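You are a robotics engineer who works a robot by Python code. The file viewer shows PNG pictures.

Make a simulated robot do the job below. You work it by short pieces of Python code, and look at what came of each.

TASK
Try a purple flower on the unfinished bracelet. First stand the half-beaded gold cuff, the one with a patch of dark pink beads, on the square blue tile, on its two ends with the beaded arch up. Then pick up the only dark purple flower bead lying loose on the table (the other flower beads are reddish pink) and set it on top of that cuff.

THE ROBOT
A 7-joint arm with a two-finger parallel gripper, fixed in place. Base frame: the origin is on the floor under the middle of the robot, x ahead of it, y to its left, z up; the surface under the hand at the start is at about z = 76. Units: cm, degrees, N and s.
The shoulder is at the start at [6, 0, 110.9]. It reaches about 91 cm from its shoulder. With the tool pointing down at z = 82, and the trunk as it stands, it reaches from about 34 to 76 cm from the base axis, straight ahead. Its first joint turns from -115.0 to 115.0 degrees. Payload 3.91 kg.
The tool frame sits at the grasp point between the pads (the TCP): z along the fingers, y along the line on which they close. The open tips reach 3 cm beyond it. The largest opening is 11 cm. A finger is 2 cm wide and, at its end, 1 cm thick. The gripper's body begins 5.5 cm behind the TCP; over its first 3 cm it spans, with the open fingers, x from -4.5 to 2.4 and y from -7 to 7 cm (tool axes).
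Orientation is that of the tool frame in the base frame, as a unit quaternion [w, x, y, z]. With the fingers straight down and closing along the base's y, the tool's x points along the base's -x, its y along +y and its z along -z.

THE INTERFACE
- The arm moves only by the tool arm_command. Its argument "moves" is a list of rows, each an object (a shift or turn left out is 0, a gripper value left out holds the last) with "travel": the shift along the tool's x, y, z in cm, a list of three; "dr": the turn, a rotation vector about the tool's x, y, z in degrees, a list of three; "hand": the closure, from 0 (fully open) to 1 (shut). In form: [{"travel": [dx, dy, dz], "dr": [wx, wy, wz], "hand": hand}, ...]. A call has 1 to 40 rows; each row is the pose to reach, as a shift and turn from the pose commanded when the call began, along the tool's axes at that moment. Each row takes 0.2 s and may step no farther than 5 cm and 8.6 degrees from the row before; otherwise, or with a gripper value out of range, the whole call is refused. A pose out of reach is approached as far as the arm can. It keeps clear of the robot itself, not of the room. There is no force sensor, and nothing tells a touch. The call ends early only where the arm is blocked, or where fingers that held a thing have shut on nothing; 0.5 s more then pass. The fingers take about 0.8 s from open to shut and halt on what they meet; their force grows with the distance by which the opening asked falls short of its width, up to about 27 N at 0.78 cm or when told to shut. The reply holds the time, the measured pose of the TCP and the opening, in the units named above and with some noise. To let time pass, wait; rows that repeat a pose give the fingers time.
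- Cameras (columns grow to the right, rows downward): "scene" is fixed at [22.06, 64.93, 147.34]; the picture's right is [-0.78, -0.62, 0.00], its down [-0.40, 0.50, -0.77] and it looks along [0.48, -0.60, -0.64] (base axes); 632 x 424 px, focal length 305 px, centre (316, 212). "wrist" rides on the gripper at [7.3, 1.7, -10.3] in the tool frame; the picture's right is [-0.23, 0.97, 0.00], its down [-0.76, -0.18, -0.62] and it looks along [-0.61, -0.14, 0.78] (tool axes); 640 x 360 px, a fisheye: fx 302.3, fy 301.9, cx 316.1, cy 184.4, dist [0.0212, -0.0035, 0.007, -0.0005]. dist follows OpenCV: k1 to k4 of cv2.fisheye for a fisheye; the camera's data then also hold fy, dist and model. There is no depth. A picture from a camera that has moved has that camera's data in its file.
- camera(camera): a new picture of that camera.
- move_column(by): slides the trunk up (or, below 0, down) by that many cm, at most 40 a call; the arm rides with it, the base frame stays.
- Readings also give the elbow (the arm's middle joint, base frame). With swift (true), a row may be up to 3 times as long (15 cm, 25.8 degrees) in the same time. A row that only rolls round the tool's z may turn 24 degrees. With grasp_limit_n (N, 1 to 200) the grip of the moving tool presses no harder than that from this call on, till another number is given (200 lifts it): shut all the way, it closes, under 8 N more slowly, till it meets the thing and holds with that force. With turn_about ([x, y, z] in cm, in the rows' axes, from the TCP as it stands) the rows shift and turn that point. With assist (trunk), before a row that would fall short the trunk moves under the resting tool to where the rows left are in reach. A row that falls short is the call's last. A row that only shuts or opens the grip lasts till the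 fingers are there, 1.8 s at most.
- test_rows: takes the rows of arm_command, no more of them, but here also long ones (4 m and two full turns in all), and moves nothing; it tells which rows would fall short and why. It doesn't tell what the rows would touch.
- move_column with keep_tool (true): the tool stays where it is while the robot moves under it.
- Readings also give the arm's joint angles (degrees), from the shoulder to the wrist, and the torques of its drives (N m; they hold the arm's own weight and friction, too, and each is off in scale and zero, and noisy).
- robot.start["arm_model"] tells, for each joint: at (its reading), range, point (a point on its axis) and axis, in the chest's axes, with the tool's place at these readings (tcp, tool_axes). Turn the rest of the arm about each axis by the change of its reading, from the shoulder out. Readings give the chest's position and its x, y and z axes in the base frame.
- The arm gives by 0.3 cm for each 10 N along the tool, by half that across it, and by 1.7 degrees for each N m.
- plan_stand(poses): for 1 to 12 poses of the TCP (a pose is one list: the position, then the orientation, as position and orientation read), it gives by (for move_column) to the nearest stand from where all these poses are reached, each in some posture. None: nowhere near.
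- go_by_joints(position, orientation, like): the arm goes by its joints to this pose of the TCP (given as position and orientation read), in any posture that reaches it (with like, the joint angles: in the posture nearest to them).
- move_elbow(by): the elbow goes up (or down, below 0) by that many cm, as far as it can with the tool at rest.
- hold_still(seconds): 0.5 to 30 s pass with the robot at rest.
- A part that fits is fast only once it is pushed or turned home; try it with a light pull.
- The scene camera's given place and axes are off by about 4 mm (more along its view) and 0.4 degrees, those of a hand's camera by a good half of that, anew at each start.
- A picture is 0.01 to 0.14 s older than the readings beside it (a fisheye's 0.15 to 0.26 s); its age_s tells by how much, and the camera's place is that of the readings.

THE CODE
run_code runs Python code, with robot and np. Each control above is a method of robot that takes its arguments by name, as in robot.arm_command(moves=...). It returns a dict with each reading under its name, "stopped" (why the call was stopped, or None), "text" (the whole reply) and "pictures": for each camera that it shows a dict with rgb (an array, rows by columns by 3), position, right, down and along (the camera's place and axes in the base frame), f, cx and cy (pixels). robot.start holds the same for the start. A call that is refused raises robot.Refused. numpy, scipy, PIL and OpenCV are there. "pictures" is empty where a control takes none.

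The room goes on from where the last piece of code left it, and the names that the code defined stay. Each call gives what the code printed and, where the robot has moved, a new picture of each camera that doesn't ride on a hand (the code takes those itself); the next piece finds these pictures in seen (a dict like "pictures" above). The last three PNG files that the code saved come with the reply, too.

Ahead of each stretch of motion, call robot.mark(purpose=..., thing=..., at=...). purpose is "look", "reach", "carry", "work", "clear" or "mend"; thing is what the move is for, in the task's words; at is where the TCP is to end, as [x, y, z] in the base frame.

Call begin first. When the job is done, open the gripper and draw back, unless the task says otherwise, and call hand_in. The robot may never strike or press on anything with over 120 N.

Request:
begin()

```text
The code runs in /workdir/runs/start0.
time_s: 0.0
position: [62.21, -19.58, 102.84]
orientation: [0.0, -0.001, 1.0, 0.0]
opening: 10.99
joint angles: [22.3, 45.9, 5.5, 73.3, -4.5, 61.0, -16.3]
joint torques: [0.91, -22.48, -0.81, -6.08, 0.12, -0.14, 0.07]
elbow: [34.41, -11.16, 135.26]
trunk travel left (down, up): [-69.4, 29.6]
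chest position: [-0.05, 0.06, 110.77]
chest axes: [[1.0, 0.0002, -0.0002], [-0.0002, 1.0, 0.0], [0.0002, 0.0, 1.0]]
at 0 s; pictures: scene
```

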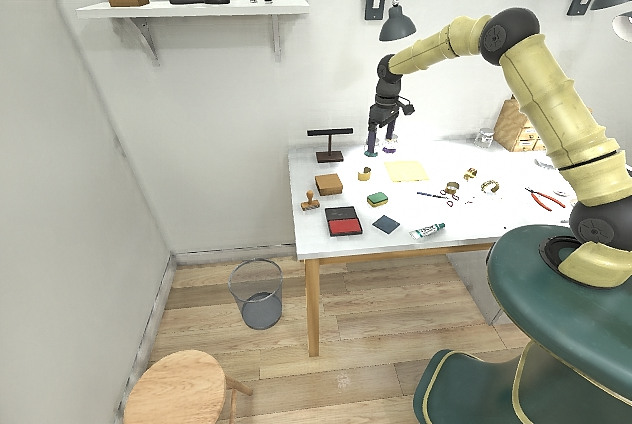

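```python
from PIL import Image
import cv2
print(robot.start.keys())
print(robot.start['arm_model'])
s=robot.camera(camera='scene'); w=robot.camera(camera='wrist')
print(s['text']); print(w['text'])
S=s['pictures']['scene']; W=w['pictures']['wrist']
print({k:v for k,v in S.items() if k!='rgb'}); print({k:v for k,v in W.items() if k!='rgb'})
Image.fromarray(S['rgb'][120:270,280:600]).resize((1600,750),Image.BICUBIC).save('s.png')
Image.fromarray(W['rgb']).resize((1280,720),Image.BICUBIC).save('w.png')
```

```text
dict_keys(['stopped', 'text', 'time_s', 'position', 'orientation', 'opening', 'joint angles', 'joint torques', 'elbow', 'trunk travel left (down, up)', 'chest position', 'chest axes', 'pictures', 'arm_model'])
{'at': [22.3, 45.87, 5.47, 73.32, -4.45, 61.01, -16.34], 'range': [[-112.0, 112.0], [-18.0, 155.0], [-147.0, 147.0], [2.0, 147.0], [-164.0, 164.0], [-115.0, 115.0], [-172.0, 172.0]], 'point': [[5.98, 0.0, -9.98], [5.98, 0.0, 0.02], [13.72, -3.17, 8.14], [34.31, -11.24, 24.4], [44.34, -14.48, 22.84], [62.13, -19.68, 12.58], [62.13, -19.68, 5.58]], 'axis': [[0.0002, 0.0, -1.0], [0.3795, 0.9252, 0.0001], [0.664, -0.2724, 0.6964], [0.3163, 0.9462, 0.0685], [0.8397, -0.2456, -0.4844], [0.2811, 0.9597, 0.0006], [0.0005, 0.0005, -1.0]], 'slides': [False, False, False, False, False, False, False], 'tcp': [62.14, -19.67, -7.92], 'tool_axes': [[-1.0, -0.0003, -0.0005], [-0.0003, 1.0, 0.0005], [0.0005, 0.0005, -1.0]]}
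taken
taken
{'position': array([ 22.06,  64.93, 147.34]), 'right': array([-0.7846, -0.6199,  0.    ]), 'down': array([-0.3978,  0.5035, -0.767 ]), 'along': array([ 0.4755, -0.6018, -0.6416]), 'f': 304.7, 'cx': 316.0, 'cy': 212.0, 'age_s': 0.109}
{'position': array([ 54.78, -17.91, 113.16]), 'right': array([2.256e-01, 9.743e-01, 2.000e-04]), 'down': array([ 0.7614, -0.1765,  0.6237]), 'along': array([ 0.6077, -0.1406, -0.7817]), 'f': 302.3, 'cx': 316.1, 'cy': 184.4, 'fy': 301.9, 'dist': array([ 0.0212, -0.0035,  0.007 , -0.0005]), 'model': 'fisheye', 'age_s': 0.232}
at 0 s; pictures: s.png, w.png
```

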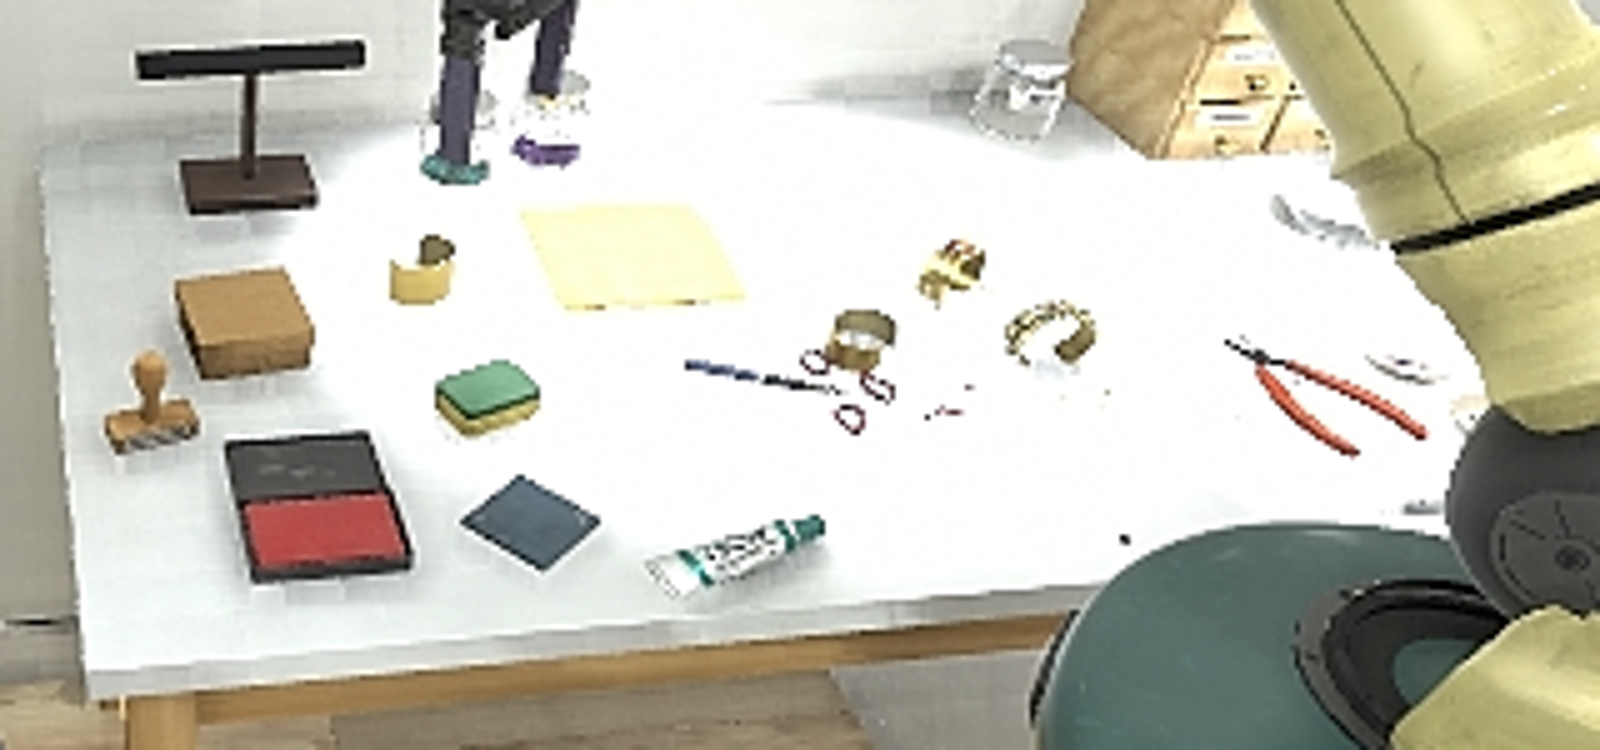

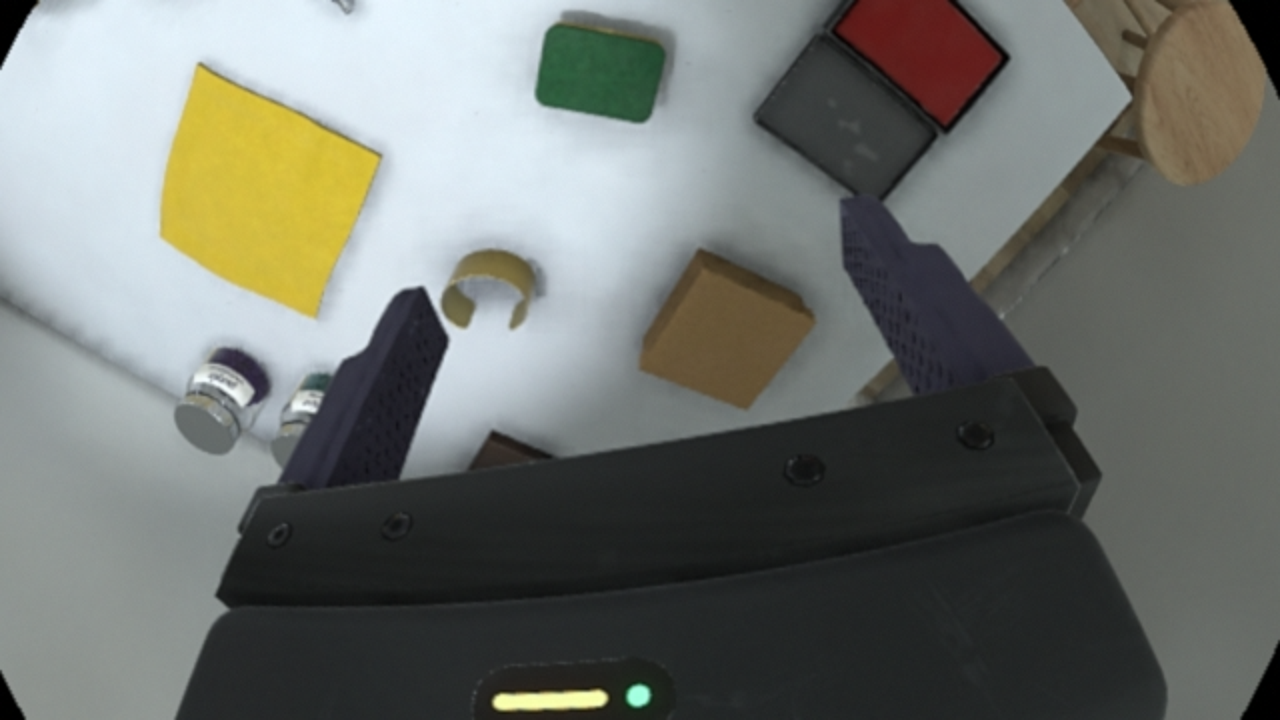

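```python
from scipy.spatial.transform import Rotation as Rot, Slerp
def ray(C,u,v):
    if C.get('model')=='fisheye':
        K=np.array([[C['f'],0,C['cx']],[0,C['fy'],C['cy']],[0,0,1.]])
        x=(u-C['cx'])/C['f']; y=(v-C['cy'])/C['fy']
        td=np.hypot(x,y); t=td; k=C['dist']
        for _ in range(20):
            t=td/(1+k[0]*t**2+k[1]*t**4+k[2]*t**6+k[3]*t**8)
        s=np.sin(t)/max(td,1e-9)
        d=C['right']*x*s+C['down']*y*s+C['along']*np.cos(t)
    else:
        d=C['right']*(u-C['cx'])/C['f']+C['down']*(v-C['cy'])/C['f']+C['along']
    return d/np.linalg.norm(d)
def onz(C,u,v,z=76):
    d=ray(C,u,v); return C['position']+d*(z-C['position'][2])/d[2]
def proj(C,P):
    P=np.atleast_2d(P)-C['position']
    x=P@C['right'];y=P@C['down'];z=P@C['along']
    if C.get('model')=='fisheye':
        r=np.hypot(x,y);t=np.arctan2(r,z);k=C['dist']
        td=t*(1+k[0]*t**2+k[1]*t**4+k[2]*t**6+k[3]*t**8)
        return np.c_[C['cx']+C['f']*td*x/np.maximum(r,1e-9),C['cy']+C['fy']*td*y/np.maximum(r,1e-9)]
    return np.c_[C['cx']+C['f']*x/z,C['cy']+C['f']*y/z]
def tri(obs):
    A=np.zeros((3,3));b=np.zeros(3)
    for C,u,v in obs:
        d=ray(C,u,v);M=np.eye(3)-np.outer(d,d);A+=M;b+=M@C['position']
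    P=np.linalg.solve(A,b)
    return P,[np.round(proj(C,P)[0]-[u,v],1) for C,u,v in obs]
def snap(cam,n=6):
    L=[robot.camera(camera=cam)['pictures'][cam] for _ in range(n)]
    C=dict(L[-1]);C['rgb']=np.mean([l['rgb'].astype(float) for l in L],0).round().astype(np.uint8)
    for k in('position','right','down','along'): C[k]=np.mean([l[k] for l in L],0)
    return C
def crop(C,u0,v0,u1,v1,sc,name,gamma=1.0):
    a=C['rgb'][v0:v1,u0:u1].astype(float)/255
    a=(a**gamma*255).astype(np.uint8)
    Image.fromarray(a).resize(((u1-u0)*sc,(v1-v0)*sc),Image.BICUBIC).save(name)
np.set_printoptions(precision=2,suppress=True)
S0=snap('scene',10);W0=snap('wrist')
crop(S0,410,155,520,240,12,'s.png',1.5)
for n,(u,v) in dict(tile=(530,522),cuffA=(950,285),cuffB=(1050,345),cuffC=(860,355),cuffD=(422,290),dot=(1125,540),pink=(945,412),pink2=(970,388),sponge=(488,410),glue=(740,555)).items():
    print(n,onz(S0,280+u/5-.5,120+v/5-.5))
# cloth corners
for (a,b) in [((520,210),(316,318)),((692,205),(162,236)),((748,298),(199,64)),((565,310),(381,155))]:
    print(tri([(S0,280+a[0]/5-.5,120+a[1]/5-.5),(W0,b[0]/2-.5,b[1]/2-.5)]))
for (u,v) in [(460,520),(521,475),(601,520),(543,570)]: print(onz(S0,280+u/5-.5,120+v/5-.5,76.3))
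```

```text
tile [ 51.91 -11.93  76.  ]
cuffA [ 38.41 -60.73  76.  ]
cuffB [ 29.34 -56.77  76.  ]
cuffC [ 40.84 -45.94  76.  ]
cuffD [ 73.14 -32.32  76.  ]
dot [ 18.9  -35.66  76.  ]
pink [ 33.17 -42.6   76.  ]
pink2 [ 32.62 -46.89  76.  ]
sponge [ 60.55 -21.29  76.  ]
glue [ 39.09 -17.8   76.  ]
(array([ 72.18, -47.25,  77.17]), [array([ 0., -0.]), array([0.1, 0.1])])
(array([ 61.11, -58.7 ,  76.37]), [array([-0.7,  0.1]), array([-1.6, -0.7])])
(array([ 50.92, -47.05,  76.61]), [array([-0.4,  0.1]), array([-1.1, -0.4])])
(array([ 62.07, -36.56,  76.38]), [array([-0.1, -0. ]), array([-0.1, -0.1])])
[55.7  -8.78 76.3 ]
[ 54.73 -15.71  76.3 ]
[ 48.01 -14.85  76.3 ]
[48.79 -7.87 76.3 ]
at 0 s; pictures: s.png
```

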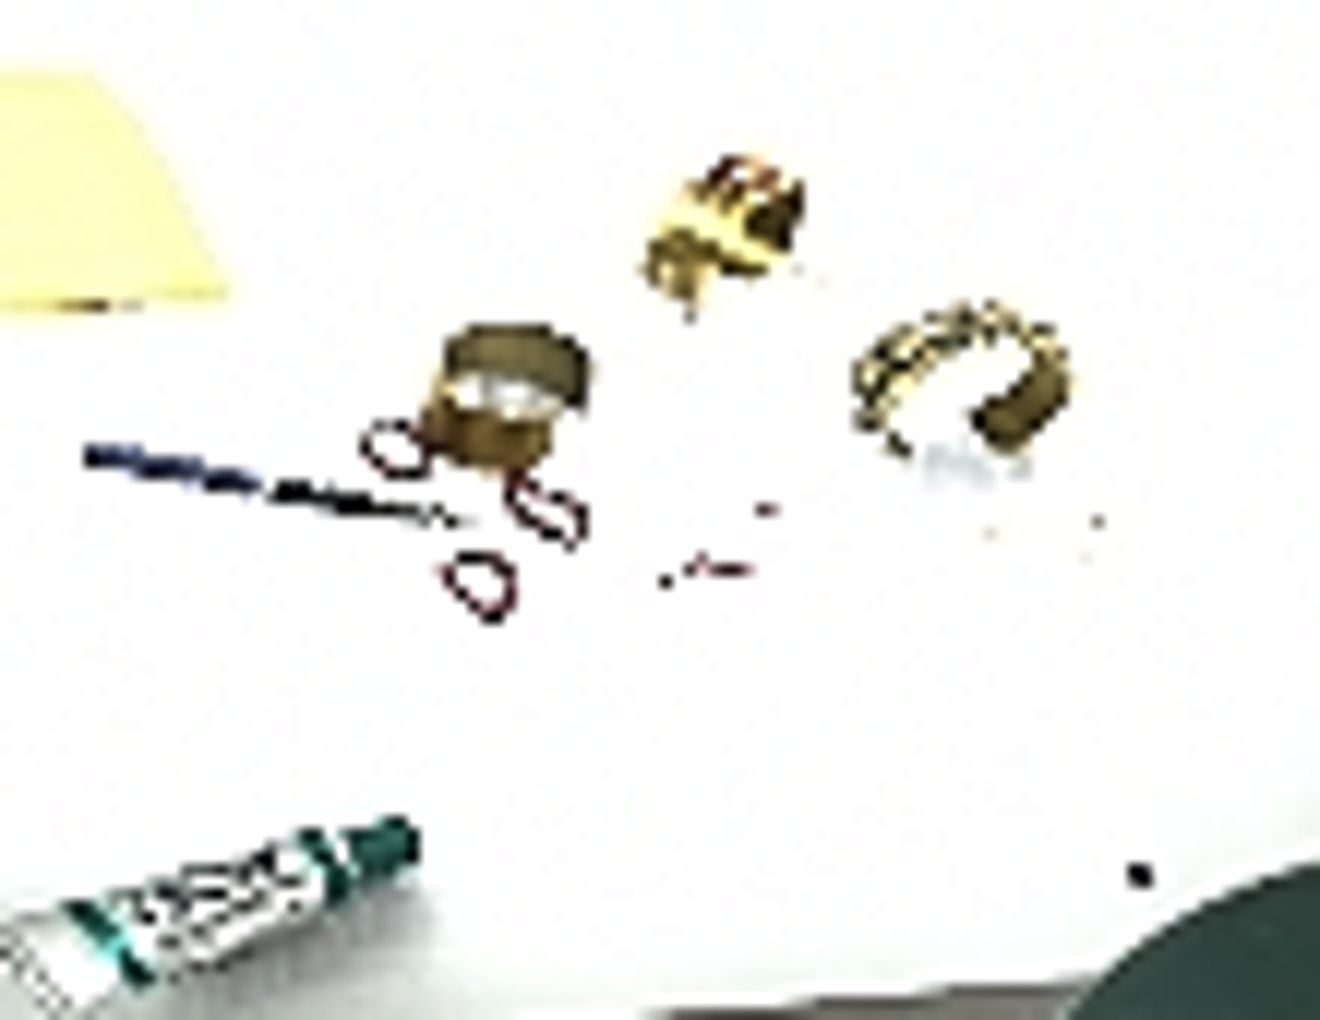

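```python
crop(S0,455,160,485,188,32,'s.png',1.5)
f=lambda u,v,z:onz(S0,410+u/12-.5,155+v/12-.5,z)
for p in [(645,270,77.5),(690,315,76.3),(760,270,76.3),(730,155,81),(800,190,81),(670,205,81),(735,250,81)]: print(p,f(*p))
def R_of(q): return Rot.from_quat([q[1],q[2],q[3],q[0]])
def q_of(R): q=R.as_quat(); return [q[3],q[0],q[1],q[2]]
R0=Rot.from_matrix(np.diag([-1.,1,-1]))
def Rdown(yaw,tilt=0): return Rot.from_euler('z',yaw,degrees=True)*R0*Rot.from_euler('y',tilt,degrees=True)
cmdP=np.array(robot.start['position'],float);cmdR=R_of(robot.start['orientation'])
def rows_for(poses):
    out=[]
    for p in poses:
        r={'travel':[float(x) for x in cmdR.inv().apply(np.array(p[0])-cmdP)],'dr':[float(x) for x in (cmdR.inv()*p[1]).as_rotvec(degrees=True)]}
        if len(p)>2 and p[2] is not None: r['hand']=float(p[2])
        out.append(r)
    return out
for yaw in(-30,-60,-90):
    print(robot.test_rows(moves=rows_for([([36,-54,92],Rdown(yaw)),([38,-60,80],Rdown(yaw))]))['text'])
```

```text
(645, 270, 77.5) [ 39.98 -56.1   77.5 ]
(690, 315, 76.3) [ 38.15 -56.3   76.3 ]
(760, 270, 76.3) [ 37.12 -60.68  76.3 ]
(730, 155, 81) [ 39.14 -59.07  81.  ]
(800, 190, 81) [ 36.58 -58.24  81.  ]
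(670, 205, 81) [ 39.72 -54.56  81.  ]
(735, 250, 81) [ 37.14 -53.09  81.  ]
every row is in reach
every row is in reach
every row is in reach
at 0 s; pictures: scene, s.png
```

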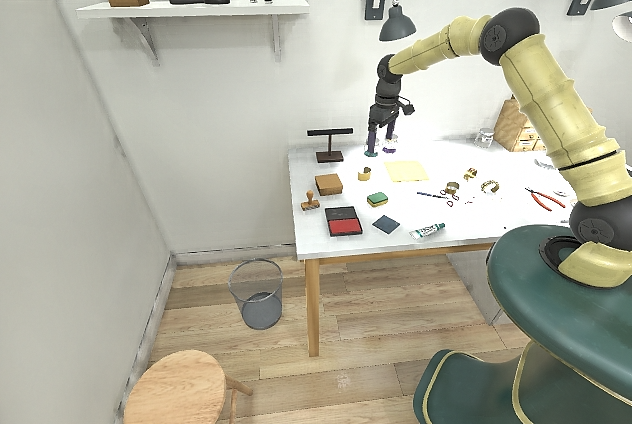

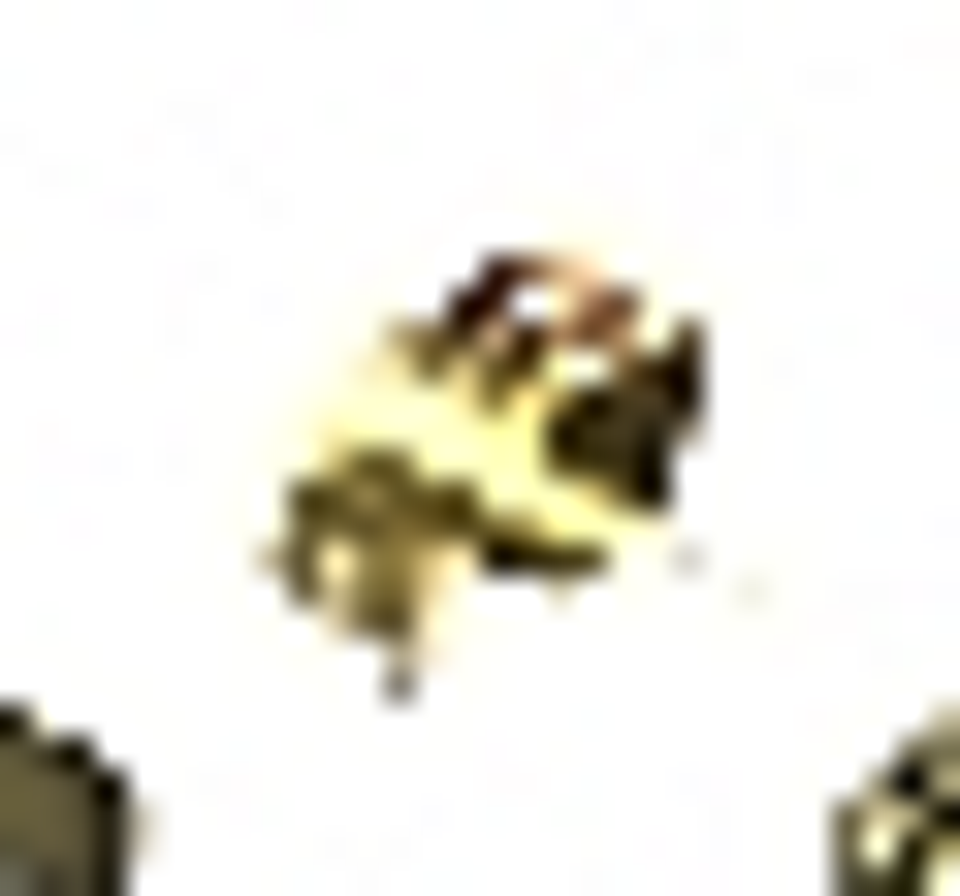

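```python
cmdH=0.0
last=None
def path(wps,vmax=3.5,wmax=7.5,nmin=3,blend=True):
    # wps: list of (P,R,hand); smooth polyline with eased timing
    Ps=[cmdP]+[np.array(w[0],float) for w in wps];Rs=[cmdR]+[w[1] for w in wps]
    Hs=[cmdH]
    for w in wps: Hs.append(w[2] if len(w)>2 and w[2] is not None else Hs[-1])
    L=[max(np.linalg.norm(Ps[i+1]-Ps[i])/vmax,np.degrees((Rs[i].inv()*Rs[i+1]).magnitude())/wmax,1e-3) for i in range(len(wps))]
    T=np.r_[0,np.cumsum(L)];sl=Slerp(T,Rot.concatenate(Rs))
    n=max(nmin,int(np.ceil(T[-1]+2)))
    wgt=np.minimum(np.minimum(np.arange(1,n+1),np.arange(n,0,-1))/3,1);ts=np.minimum(np.cumsum(wgt)/wgt.sum()*T[-1],T[-1])
    PP=np.array([[np.interp(t,T,[p[k] for p in Ps]) for k in range(3)] for t in ts])
    if blend and len(wps)>1:
        A=np.vstack([cmdP,PP]);PP[:-1]=.25*A[:-2]+.5*A[1:-1]+.25*A[2:]
    return [(PP[i],sl(t),float(np.interp(t,T,Hs))) for i,t in enumerate(ts)]
def go(poses,**kw):
    global cmdP,cmdR,cmdH,last
    last=robot.arm_command(moves=rows_for(poses),**kw)
    print(last['text'])
    if last['stopped']: 
        print('STOPPED',last['stopped']);cmdP=np.array(last['position']);cmdR=R_of(last['orientation'])
    else: cmdP=np.array(poses[-1][0],float);cmdR=poses[-1][1]
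    if len(poses[-1])>2 and poses[-1][2] is not None: cmdH=poses[-1][2]
    print('err',np.array(last['position'])-cmdP,(cmdR.inv()*R_of(last['orientation'])).as_rotvec(degrees=True))
    return last
robot.mark(purpose='reach',thing='half-beaded gold cuff',at=[38.3,-58,82])
go(path([([42,-43,95],Rdown(-70),0.2)]))
W1=snap('wrist');crop(W1,0,0,640,360,2,'w.png',0.8)
```

```text
time_s: 2.8
position: [41.94, -43.11, 94.91]
orientation: [-0.001, 0.574, 0.819, 0.002]
opening: 8.9
joint angles: [43.4, 47.9, -11.2, 86.5, 11.6, 47.0, 11.0]
joint torques: [0.69, -21.76, -2.39, -5.62, 0.11, -0.23, 0.05]
elbow: [28.25, -22.33, 134.44]
joints allow a turn about the tool's z of: [190.0, -230.0]
trunk travel left (down, up): [-69.4, 29.6]
chest position: [-0.06, 0.04, 110.77]
chest axes: [[1.0, 0.0002, -0.0001], [-0.0002, 1.0, 0.0002], [0.0001, -0.0002, 1.0]]
err [-0.06 -0.11 -0.09] [-0.12  0.23  0.05]
at 3 s; pictures: scene, w.png
```

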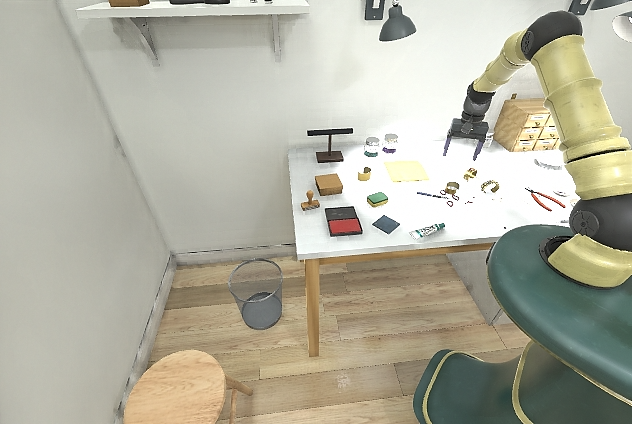

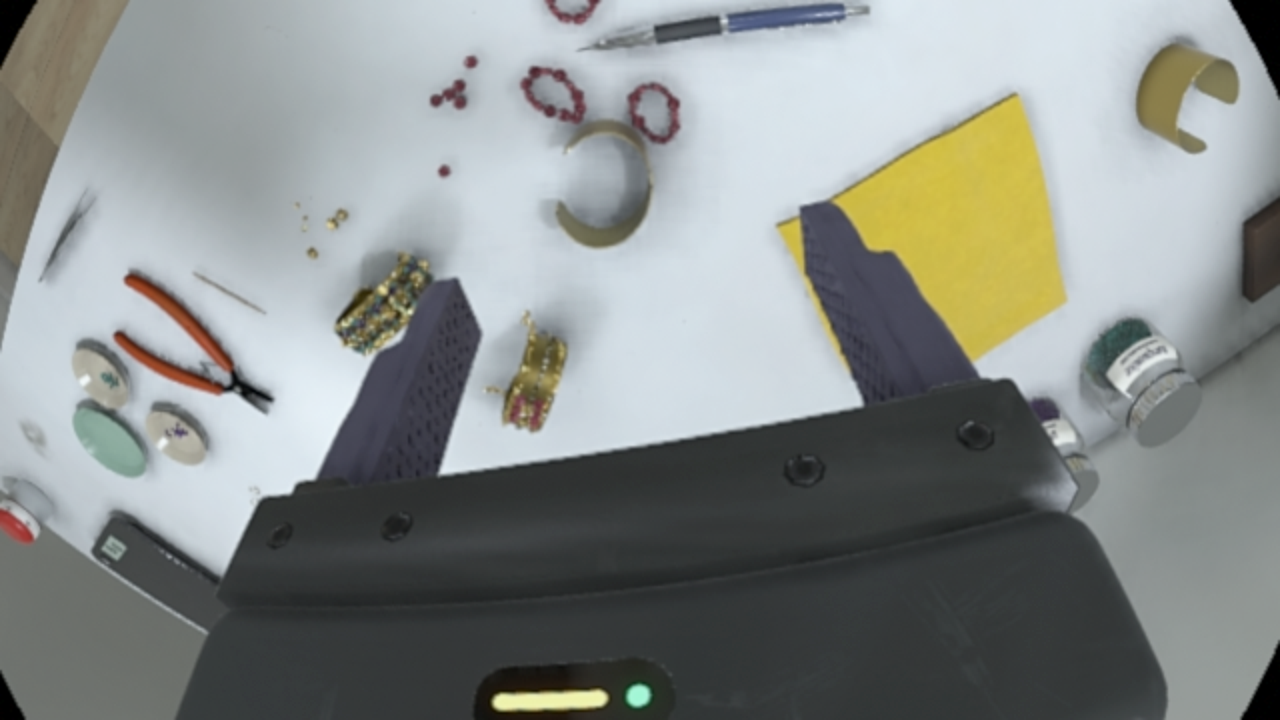

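```python
W1=snap('wrist',12)
crop(W1,230,145,305,225,12,'w.png',0.8)
crop(W1,200,0,360,130,7,'w2.png',0.8)
for a,b in [((748,298),(777,225)),((565,310),(1017,95)),((520,210),(1067,300)),((970,388),(444,171)),((686,365),(869,10)),((1425,436),(116,337)),((1357,454),(127,278))]:
    print(tri([(S0,280+a[0]/5-.5,120+a[1]/5-.5),(W1,b[0]/2-.5,b[1]/2-.5)]))
for a,b in [((199,64),(777,225)),((381,155),(1017,95)),((316,318),(1067,300))]:
    print(tri([(W0,a[0]/2-.5,a[1]/2-.5),(W1,b[0]/2-.5,b[1]/2-.5)]))
```

```text
(array([ 50.69, -47.83,  76.18]), [array([0.6, 0.3]), array([2.6, 0.5])])
(array([ 62.45, -37.68,  75.55]), [array([0.1, 0.1]), array([0.5, 0.3])])
(array([ 73.11, -49.57,  75.52]), [array([0.2, 0.5]), array([1.2, 1.1])])
(array([ 32.62, -46.78,  76.06]), [array([-0.1, -0. ]), array([-0.2,  0.1])])
(array([ 51.62, -35.72,  76.46]), [array([-1.2, -1. ]), array([-6.3, -1.6])])
(array([  4.53, -60.  ,  76.69]), [array([-0.8,  0.6]), array([-1.2,  1.6])])
(array([  8.14, -54.66,  76.62]), [array([-0.8,  0.5]), array([-1.4,  1.6])])
(array([ 50.86, -48.44,  74.68]), [array([-0. ,  0.1]), array([-0., -0.])])
(array([ 62.56, -37.53,  74.94]), [array([-1. ,  1.7]), array([-1.2, -2.2])])
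(array([ 73.62, -49.71,  74.49]), [array([-0.8,  1.1]), array([-0.6, -1.5])])
at 3 s; pictures: w.png, w2.png
```

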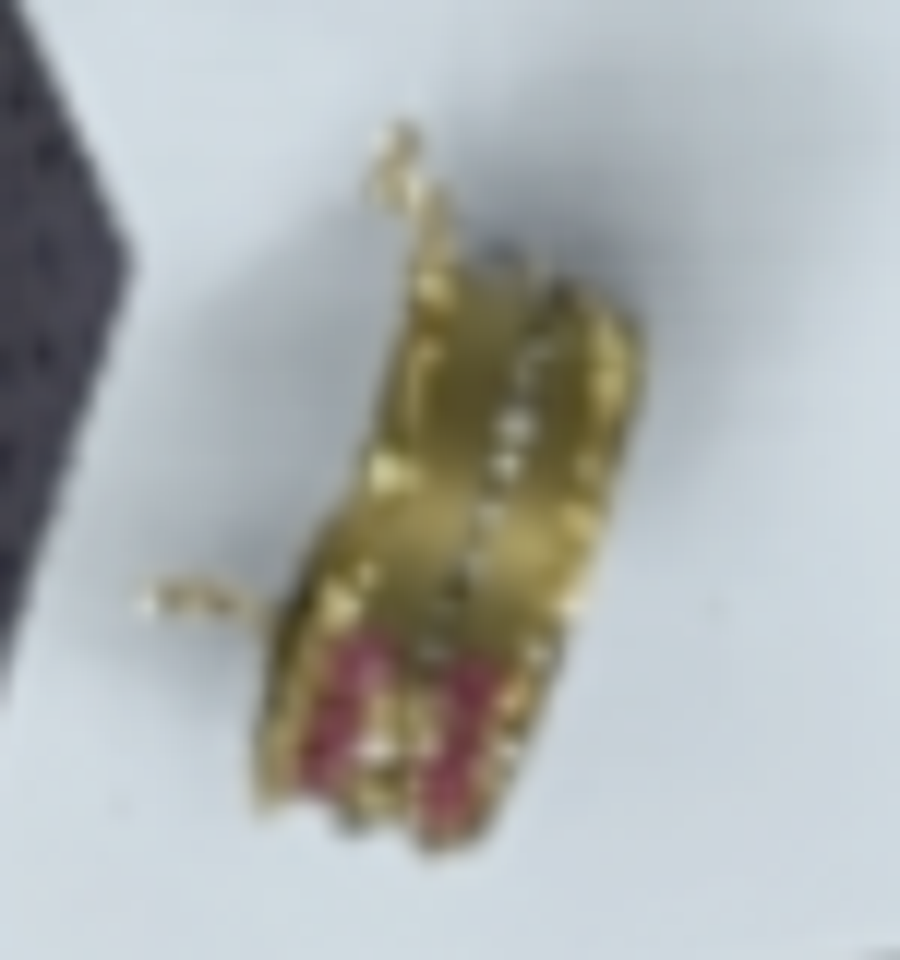

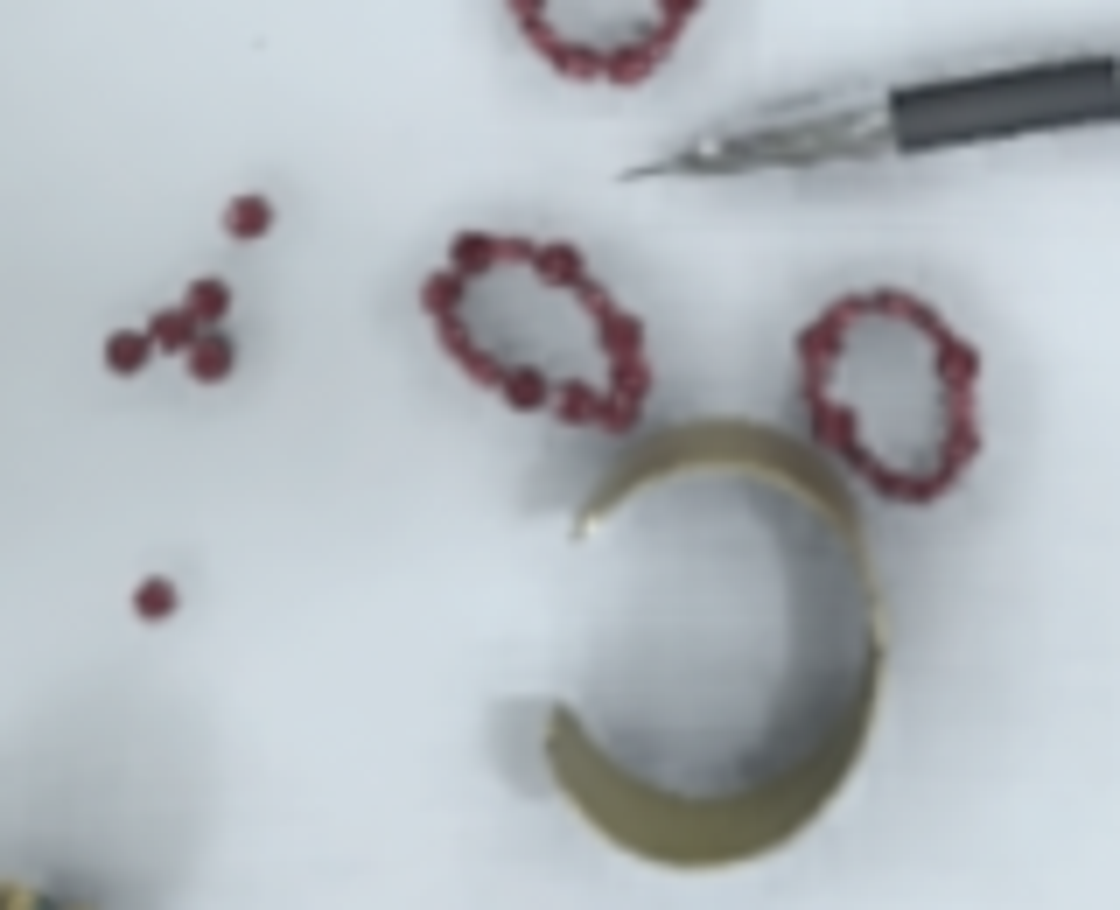

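```python
w=lambda u,v:(W1,230+u/12-.5,145+v/12-.5)
s=lambda u,v:(S0,455+u/32-.5,160+v/32-.5)
print('pink R',tri([w(465,740),s(490,290)]))
print('pink L',tri([w(340,715),s(595,320)]))
print('chain near',tri([w(395,150),s(400,680)]))
print('chain far',tri([w(170,595),s(750,590)]))
for p in [(520,275,76.3),(520,275,77),(515,425,79),(480,540,80),(435,650,80.5),(380,750,80.5),(380,800,80.3),(265,790,80.3),(480,850,80.3),(320,600,80.5),(555,660,80.5),(410,290,77),(640,330,77)]:
    print(p,onz(*w(*p[:2]),p[2]))
print(W1['position'])
```

```text
pink R (array([ 38.83, -58.23,  81.03]), [array([ 2., -1.]), array([ 0.7, -0.1])])
pink L (array([ 37.61, -58.02,  81.15]), [array([ 1.2, -0.7]), array([ 0.4, -0.1])])
chain near (array([ 37.65, -54.13,  77.68]), [array([ 1.9, -0.7]), array([ 0.6, -0.1])])
chain far (array([ 35.07, -60.71,  76.69]), [array([ 0.7, -0.4]), array([ 0.3, -0.1])])
(520, 275, 76.3) [ 38.54 -56.51  76.3 ]
(520, 275, 77) [ 38.6  -56.01  77.  ]
(515, 425, 79) [ 38.79 -56.28  79.  ]
(480, 540, 80) [ 38.6  -56.86  80.  ]
(435, 650, 80.5) [ 38.26 -57.81  80.5 ]
(380, 750, 80.5) [ 37.75 -59.14  80.5 ]
(380, 800, 80.3) [ 37.73 -59.98  80.3 ]
(265, 790, 80.3) [ 36.6 -60.   80.3]
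(480, 850, 80.3) [ 38.71 -60.53  80.3 ]
(320, 600, 80.5) [ 37.19 -57.34  80.5 ]
(555, 660, 80.5) [ 39.37 -57.79  80.5 ]
(410, 290, 77) [ 37.54 -56.31  77.  ]
(640, 330, 77) [ 39.8  -56.53  77.  ]
[ 41.11 -35.62 105.44]
at 3 s; pictures: none, as the robot has not moved
```

```python
go(path([([38.5,-57,87],Rdown(-102),0.5)]))
W2=snap('wrist',12);crop(W2,0,0,640,360,2,'w.png',0.8)
S2=snap('scene',10);crop(S2,420,120,520,210,10,'s.png',1.3)
```

```text
time_s: 4.8
position: [38.46, -57.2, 86.97]
orientation: [-0.003, 0.778, 0.628, 0.003]
opening: 5.4
joint angles: [53.4, 70.0, -17.7, 54.1, 19.7, 58.7, 31.9]
joint torques: [0.34, -25.71, -3.11, -5.81, 0.18, -0.27, 0.11]
elbow: [27.38, -31.01, 120.96]
joints allow a turn about the tool's z of: [150.0, -230.0]
trunk travel left (down, up): [-69.4, 29.6]
chest position: [-0.06, 0.04, 110.77]
chest axes: [[1.0, 0.0002, -0.0001], [-0.0002, 1.0, 0.0002], [0.0001, -0.0002, 1.0]]
err [-0.04 -0.2  -0.03] [0.05 0.48 0.18]
at 5 s; pictures: scene, w.png, s.png
```

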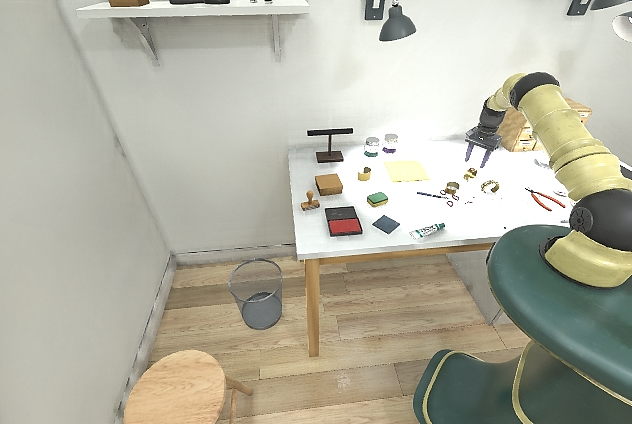

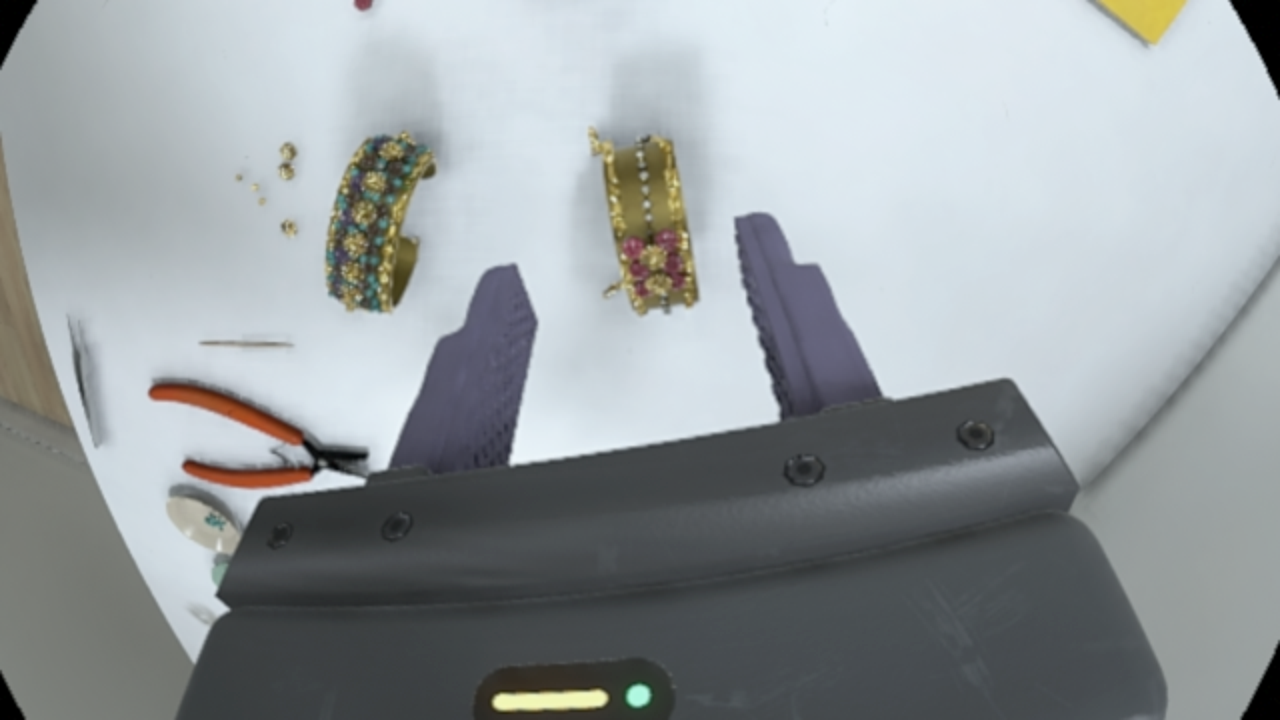

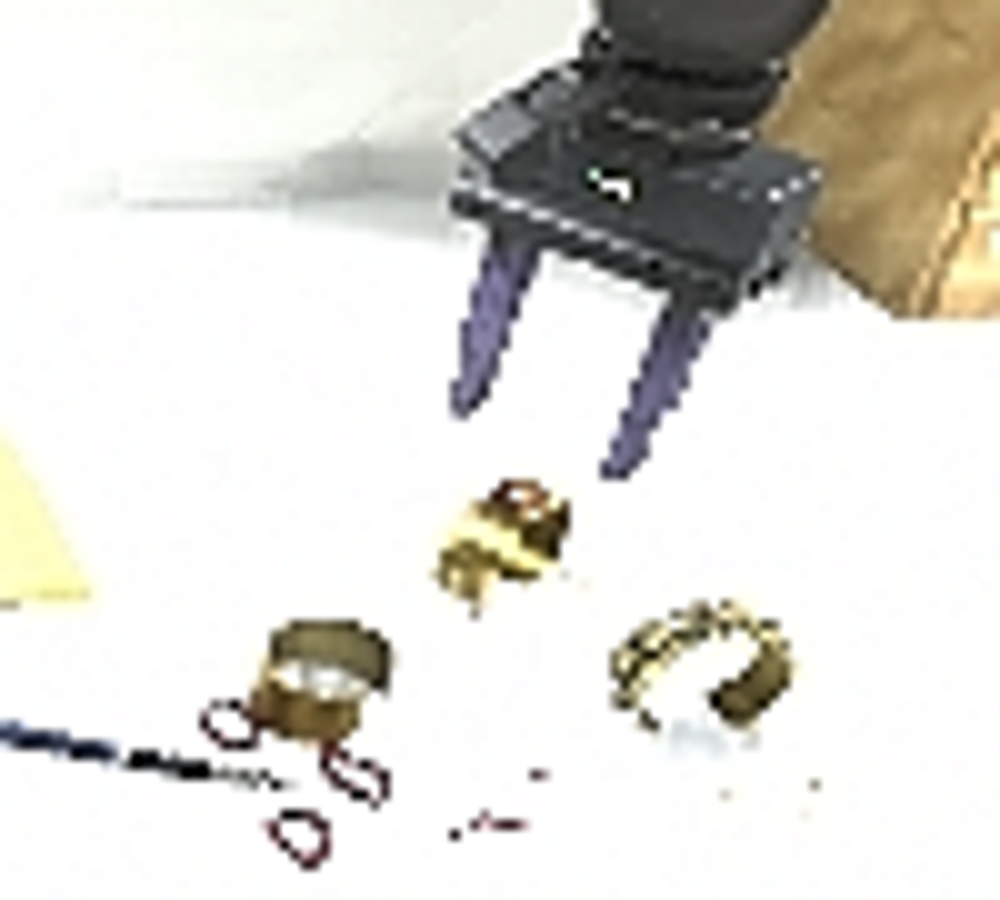

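```python
crop(W2,280,55,365,165,10,'w.png',0.8)
crop(W2,210,90,430,230,6,'w2.png',0.6)
crop(W2,105,60,165,125,12,'w3.png',0.8)
r=robot.camera(camera='wrist');print(r.keys())
print(W2['position'],W2['right'],W2['down'],W2['along'])
np.set_printoptions(precision=3,suppress=True)
Rl=R_of(last['orientation']);Pl=np.array(last['position'])
print(Rl.inv().apply(W2['position']-Pl),[Rl.inv().apply(W2[k]) for k in('right','down','along')])
print(np.array([robot.camera(camera='wrist')['pictures']['wrist']['position'] for _ in range(5)]))
for a,b in [((444,171),(363,1)),((341,215),(288,152)),((332,223),(287,172)),((313,252),(289,228)),((194,273),(199,343)),((267,314),(294,345)),((777,225),(1154,44))]:
    print(tri([(W1,a[0]/2-.5,a[1]/2-.5),(W2,b[0]/2-.5,b[1]/2-.5)]))
```

```text
dict_keys(['stopped', 'text', 'taken', 'pictures'])
[ 41.61 -50.33  97.2 ] [ 0.9  -0.43 -0.  ] [-0.33 -0.71  0.62] [-0.26 -0.56 -0.79]
[  7.466   1.621 -10.169] [array([-0.226,  0.974, -0.001]), array([-0.761, -0.177, -0.625]), array([-0.609, -0.14 ,  0.781])]
[[ 41.61 -50.33  97.2 ]
 [ 41.61 -50.33  97.2 ]
 [ 41.61 -50.33  97.2 ]
 [ 41.61 -50.33  97.2 ]
 [ 41.61 -50.33  97.2 ]]
(array([ 32.726, -46.803,  75.841]), [array([ 1.3, -0.4]), array([-1.5,  1.4])])
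(array([ 26.298, -49.825,  75.477]), [array([ 1.2, -0.7]), array([-1.1,  1.6])])
(array([ 25.512, -50.479,  75.237]), [array([ 1.1, -0.7]), array([-1. ,  1.5])])
(array([ 23.844, -52.524,  75.201]), [array([ 0.8, -0.5]), array([-0.6,  1.1])])
(array([ 13.942, -54.507,  75.249]), [array([ 0.4, -0.4]), array([-0.2,  0.7])])
(array([ 19.207, -57.531,  74.997]), [array([ 0.8, -0.7]), array([-0.5,  1.3])])
(array([ 46.849, -47.916,  89.44 ]), [array([-11.1,  75.4]), array([-102.8, -186.4])])
at 5 s; pictures: w.png, w2.png, w3.png
```

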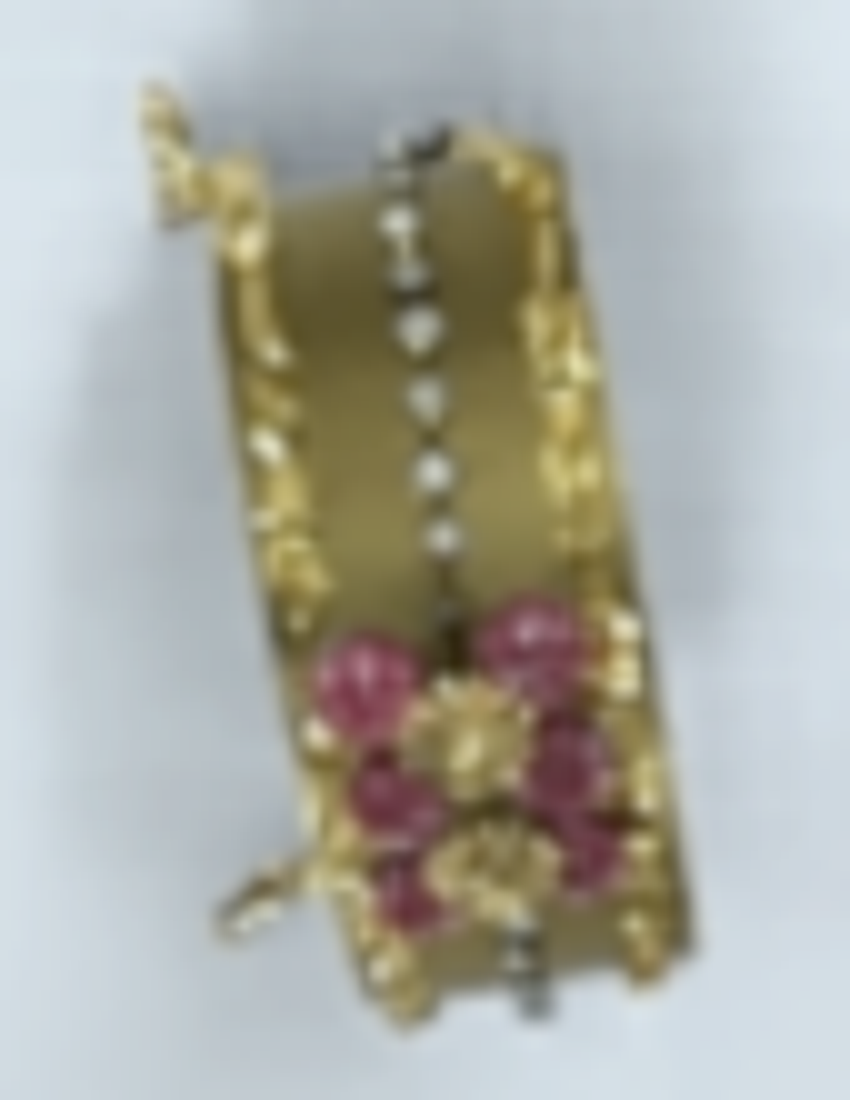

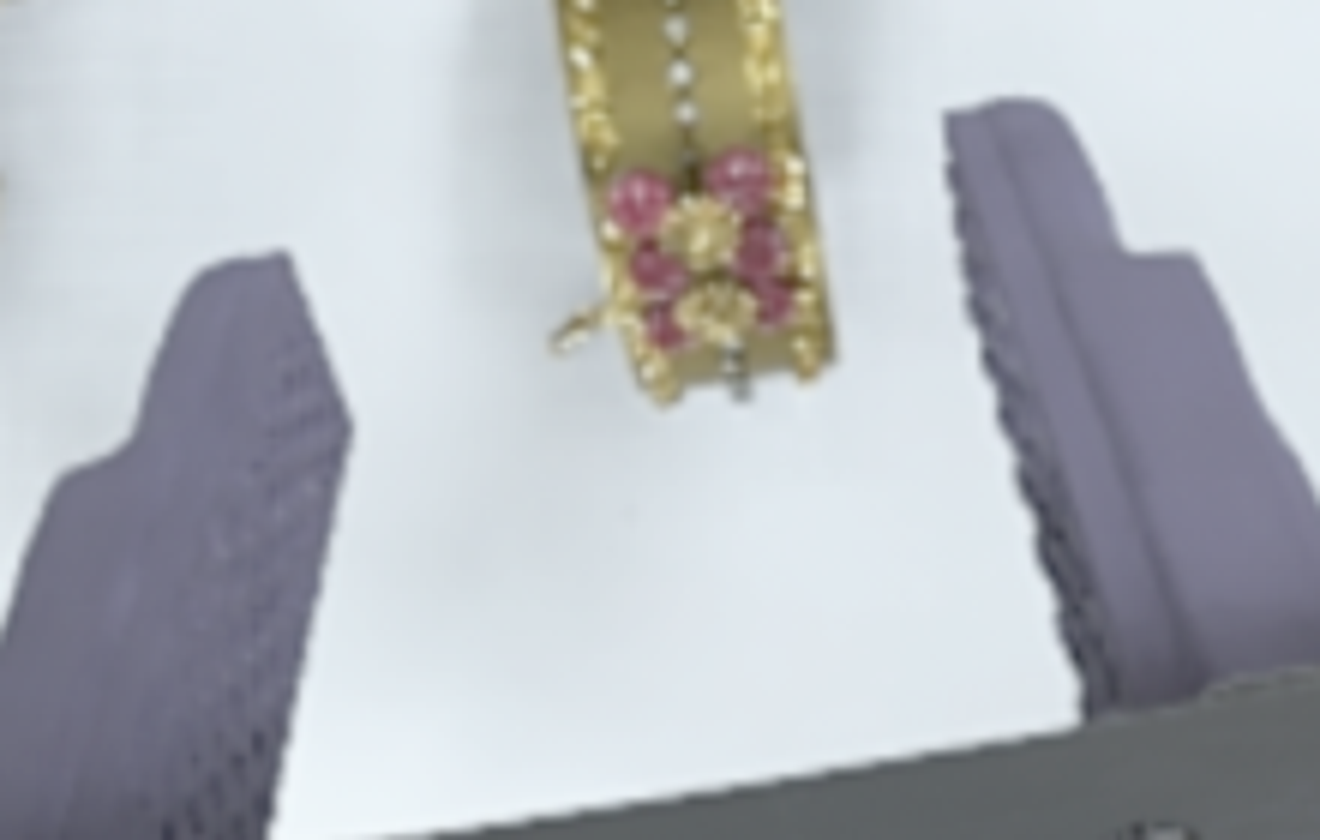

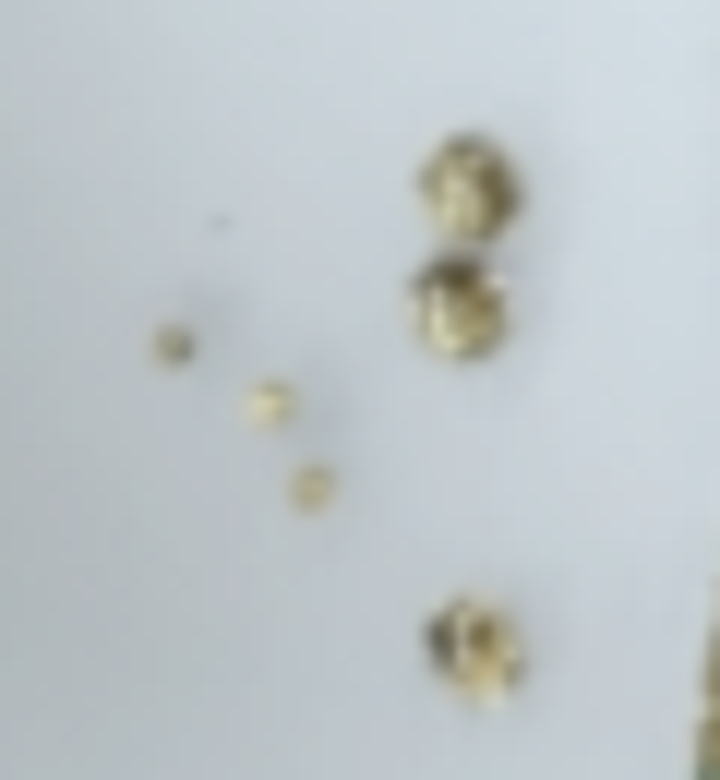

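```python
from PIL import ImageDraw
def blob(C,u,v,r=6,ch=2,it=3):
    for _ in range(it):
        u0=int(round(u));v0=int(round(v));R=int(r+2)
        ys,xs=np.mgrid[max(v0-R,0):v0+R+1,max(u0-R,0):u0+R+1]
        a=C['rgb'][ys,xs,ch].astype(float);d=np.hypot(xs-u,ys-v)
        bg=np.median(a[(d>r)&(d<r+2)]);wt=np.clip(bg-a,0,None)*(d<=r)
        m=wt.max();wt=np.clip((wt-.25*m)/(.4*m),0,1)
        u=(wt*xs).sum()/wt.sum();v=(wt*ys).sum()/wt.sum()
    return u,v
def sheet(items,name,r=12,sc=10,cols=6):
    n=len(items);Wd=(2*r+1)*sc
    im=Image.new('RGB',(Wd*cols,Wd*((n+cols-1)//cols)))
    for i,(lab,C,u,v) in enumerate(items):
        u0=int(round(u));v0=int(round(v))
        t=Image.fromarray(C['rgb']).crop((u0-r,v0-r,u0+r+1,v0+r+1)).resize((Wd,Wd),Image.BICUBIC)
        d=ImageDraw.Draw(t);x=(u-u0+r+.5)*sc;y=(v-v0+r+.5)*sc
        d.line([x-7,y,x+7,y],fill='red');d.line([x,y-7,x,y+7],fill='red');d.text((3,3),f'{lab} {u:.1f},{v:.1f}',fill='blue')
        im.paste(t,((i%cols)*Wd,(i//cols)*Wd))
    im.save(name)
h=lambda u,v:(u/2-.5,v/2-.5)
OBS={}
def add(n,view,uv): OBS.setdefault(n,{})[view]=tuple(uv)
V={'S':S0,'W0':W0,'W1':W1,'W2':W2}
add('g3','W1',blob(W1,*h(313,252),5));add('g3','W2',blob(W2,*h(289,228),7))
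add('g1','W1',h(342,214.5));add('g1','W2',(105+470/12-.5,60+188/12-.5))
add('g2','W1',h(332.5,223));add('g2','W2',(105+460/12-.5,60+308/12-.5))
add('s1','W1',blob(W1,*h(297,204),2.5));add('s1','W2',blob(W2,*h(239,177),3))
add('s2','W1',blob(W1,*h(305,217),2.5));add('s2','W2',blob(W2,*h(255,187),3))
add('s3','W1',blob(W1,*h(305,228),2.5));add('s3','W2',blob(W2,*h(262,201),3))
add('t1','W1',h(194,273));add('t1','W2',h(199,343))
add('t2','W1',h(267,314));add('t2','W2',h(294,345))
add('p1','W1',blob(W1,*h(444,171),5));add('p1','S',blob(S0,473.3,197,2,1))
add('p2','W1',blob(W1,*h(471,62),5));add('p2','S',blob(S0,465,203,1.5,1))
add('c1','W0',h(199,63));add('c1','W1',h(777,225));add('c1','S',(280+748/5-.5,120+298/5-.5))
add('c2','W0',h(382,155));add('c2','W1',h(1017,94));add('c2','S',(280+565/5-.5,120+310/5-.5))
add('c3','W0',h(316,319));add('c3','W1',h(1067,300));add('c3','S',(280+519/5-.5,120+210/5-.5))
add('c4','W0',h(161,236));add('c4','W2',h(1154,45));add('c4','S',(280+692/5-.5,120+204/5-.5))
add('pen','W1',h(869,10));add('pen','W0',h(349,13))
items=[(n+k,V[k],*uv) for n in OBS for k,uv in OBS[n].items()]
sheet(items,'a.png',r=10,sc=10,cols=7)
FO=[('W0',10.99,'Ln',h(424,287)),('W0',10.99,'Lf',h(449,339)),('W0',10.99,'Rn',h(840,199)),('W0',10.99,'Rf',h(843,264)),
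('W1',8.8,'Ln',h(457,278)),('W1',8.8,'Lf',h(482,333)),('W1',8.8,'Rn',h(801,205)),('W1',8.8,'Rf',h(807,271)),
('W2',5.5,'Ln',(210+288/6-.5,90+250/6-.5)),('W2',5.5,'Lf',(210+354/6-.5,90+428/6-.5)),('W2',5.5,'Rn',(210+943/6-.5,90+111/6-.5))]
sheet([(k+n,V[k],*uv) for k,o,n,uv in FO],'b.png',r=12,sc=12,cols=4)
print(repr(W2['right']),repr(W2['position']))
```

```text
array([ 0.905, -0.426, -0.002]) array([ 41.61, -50.33,  97.2 ])
at 5 s; pictures: a.png, b.png
```

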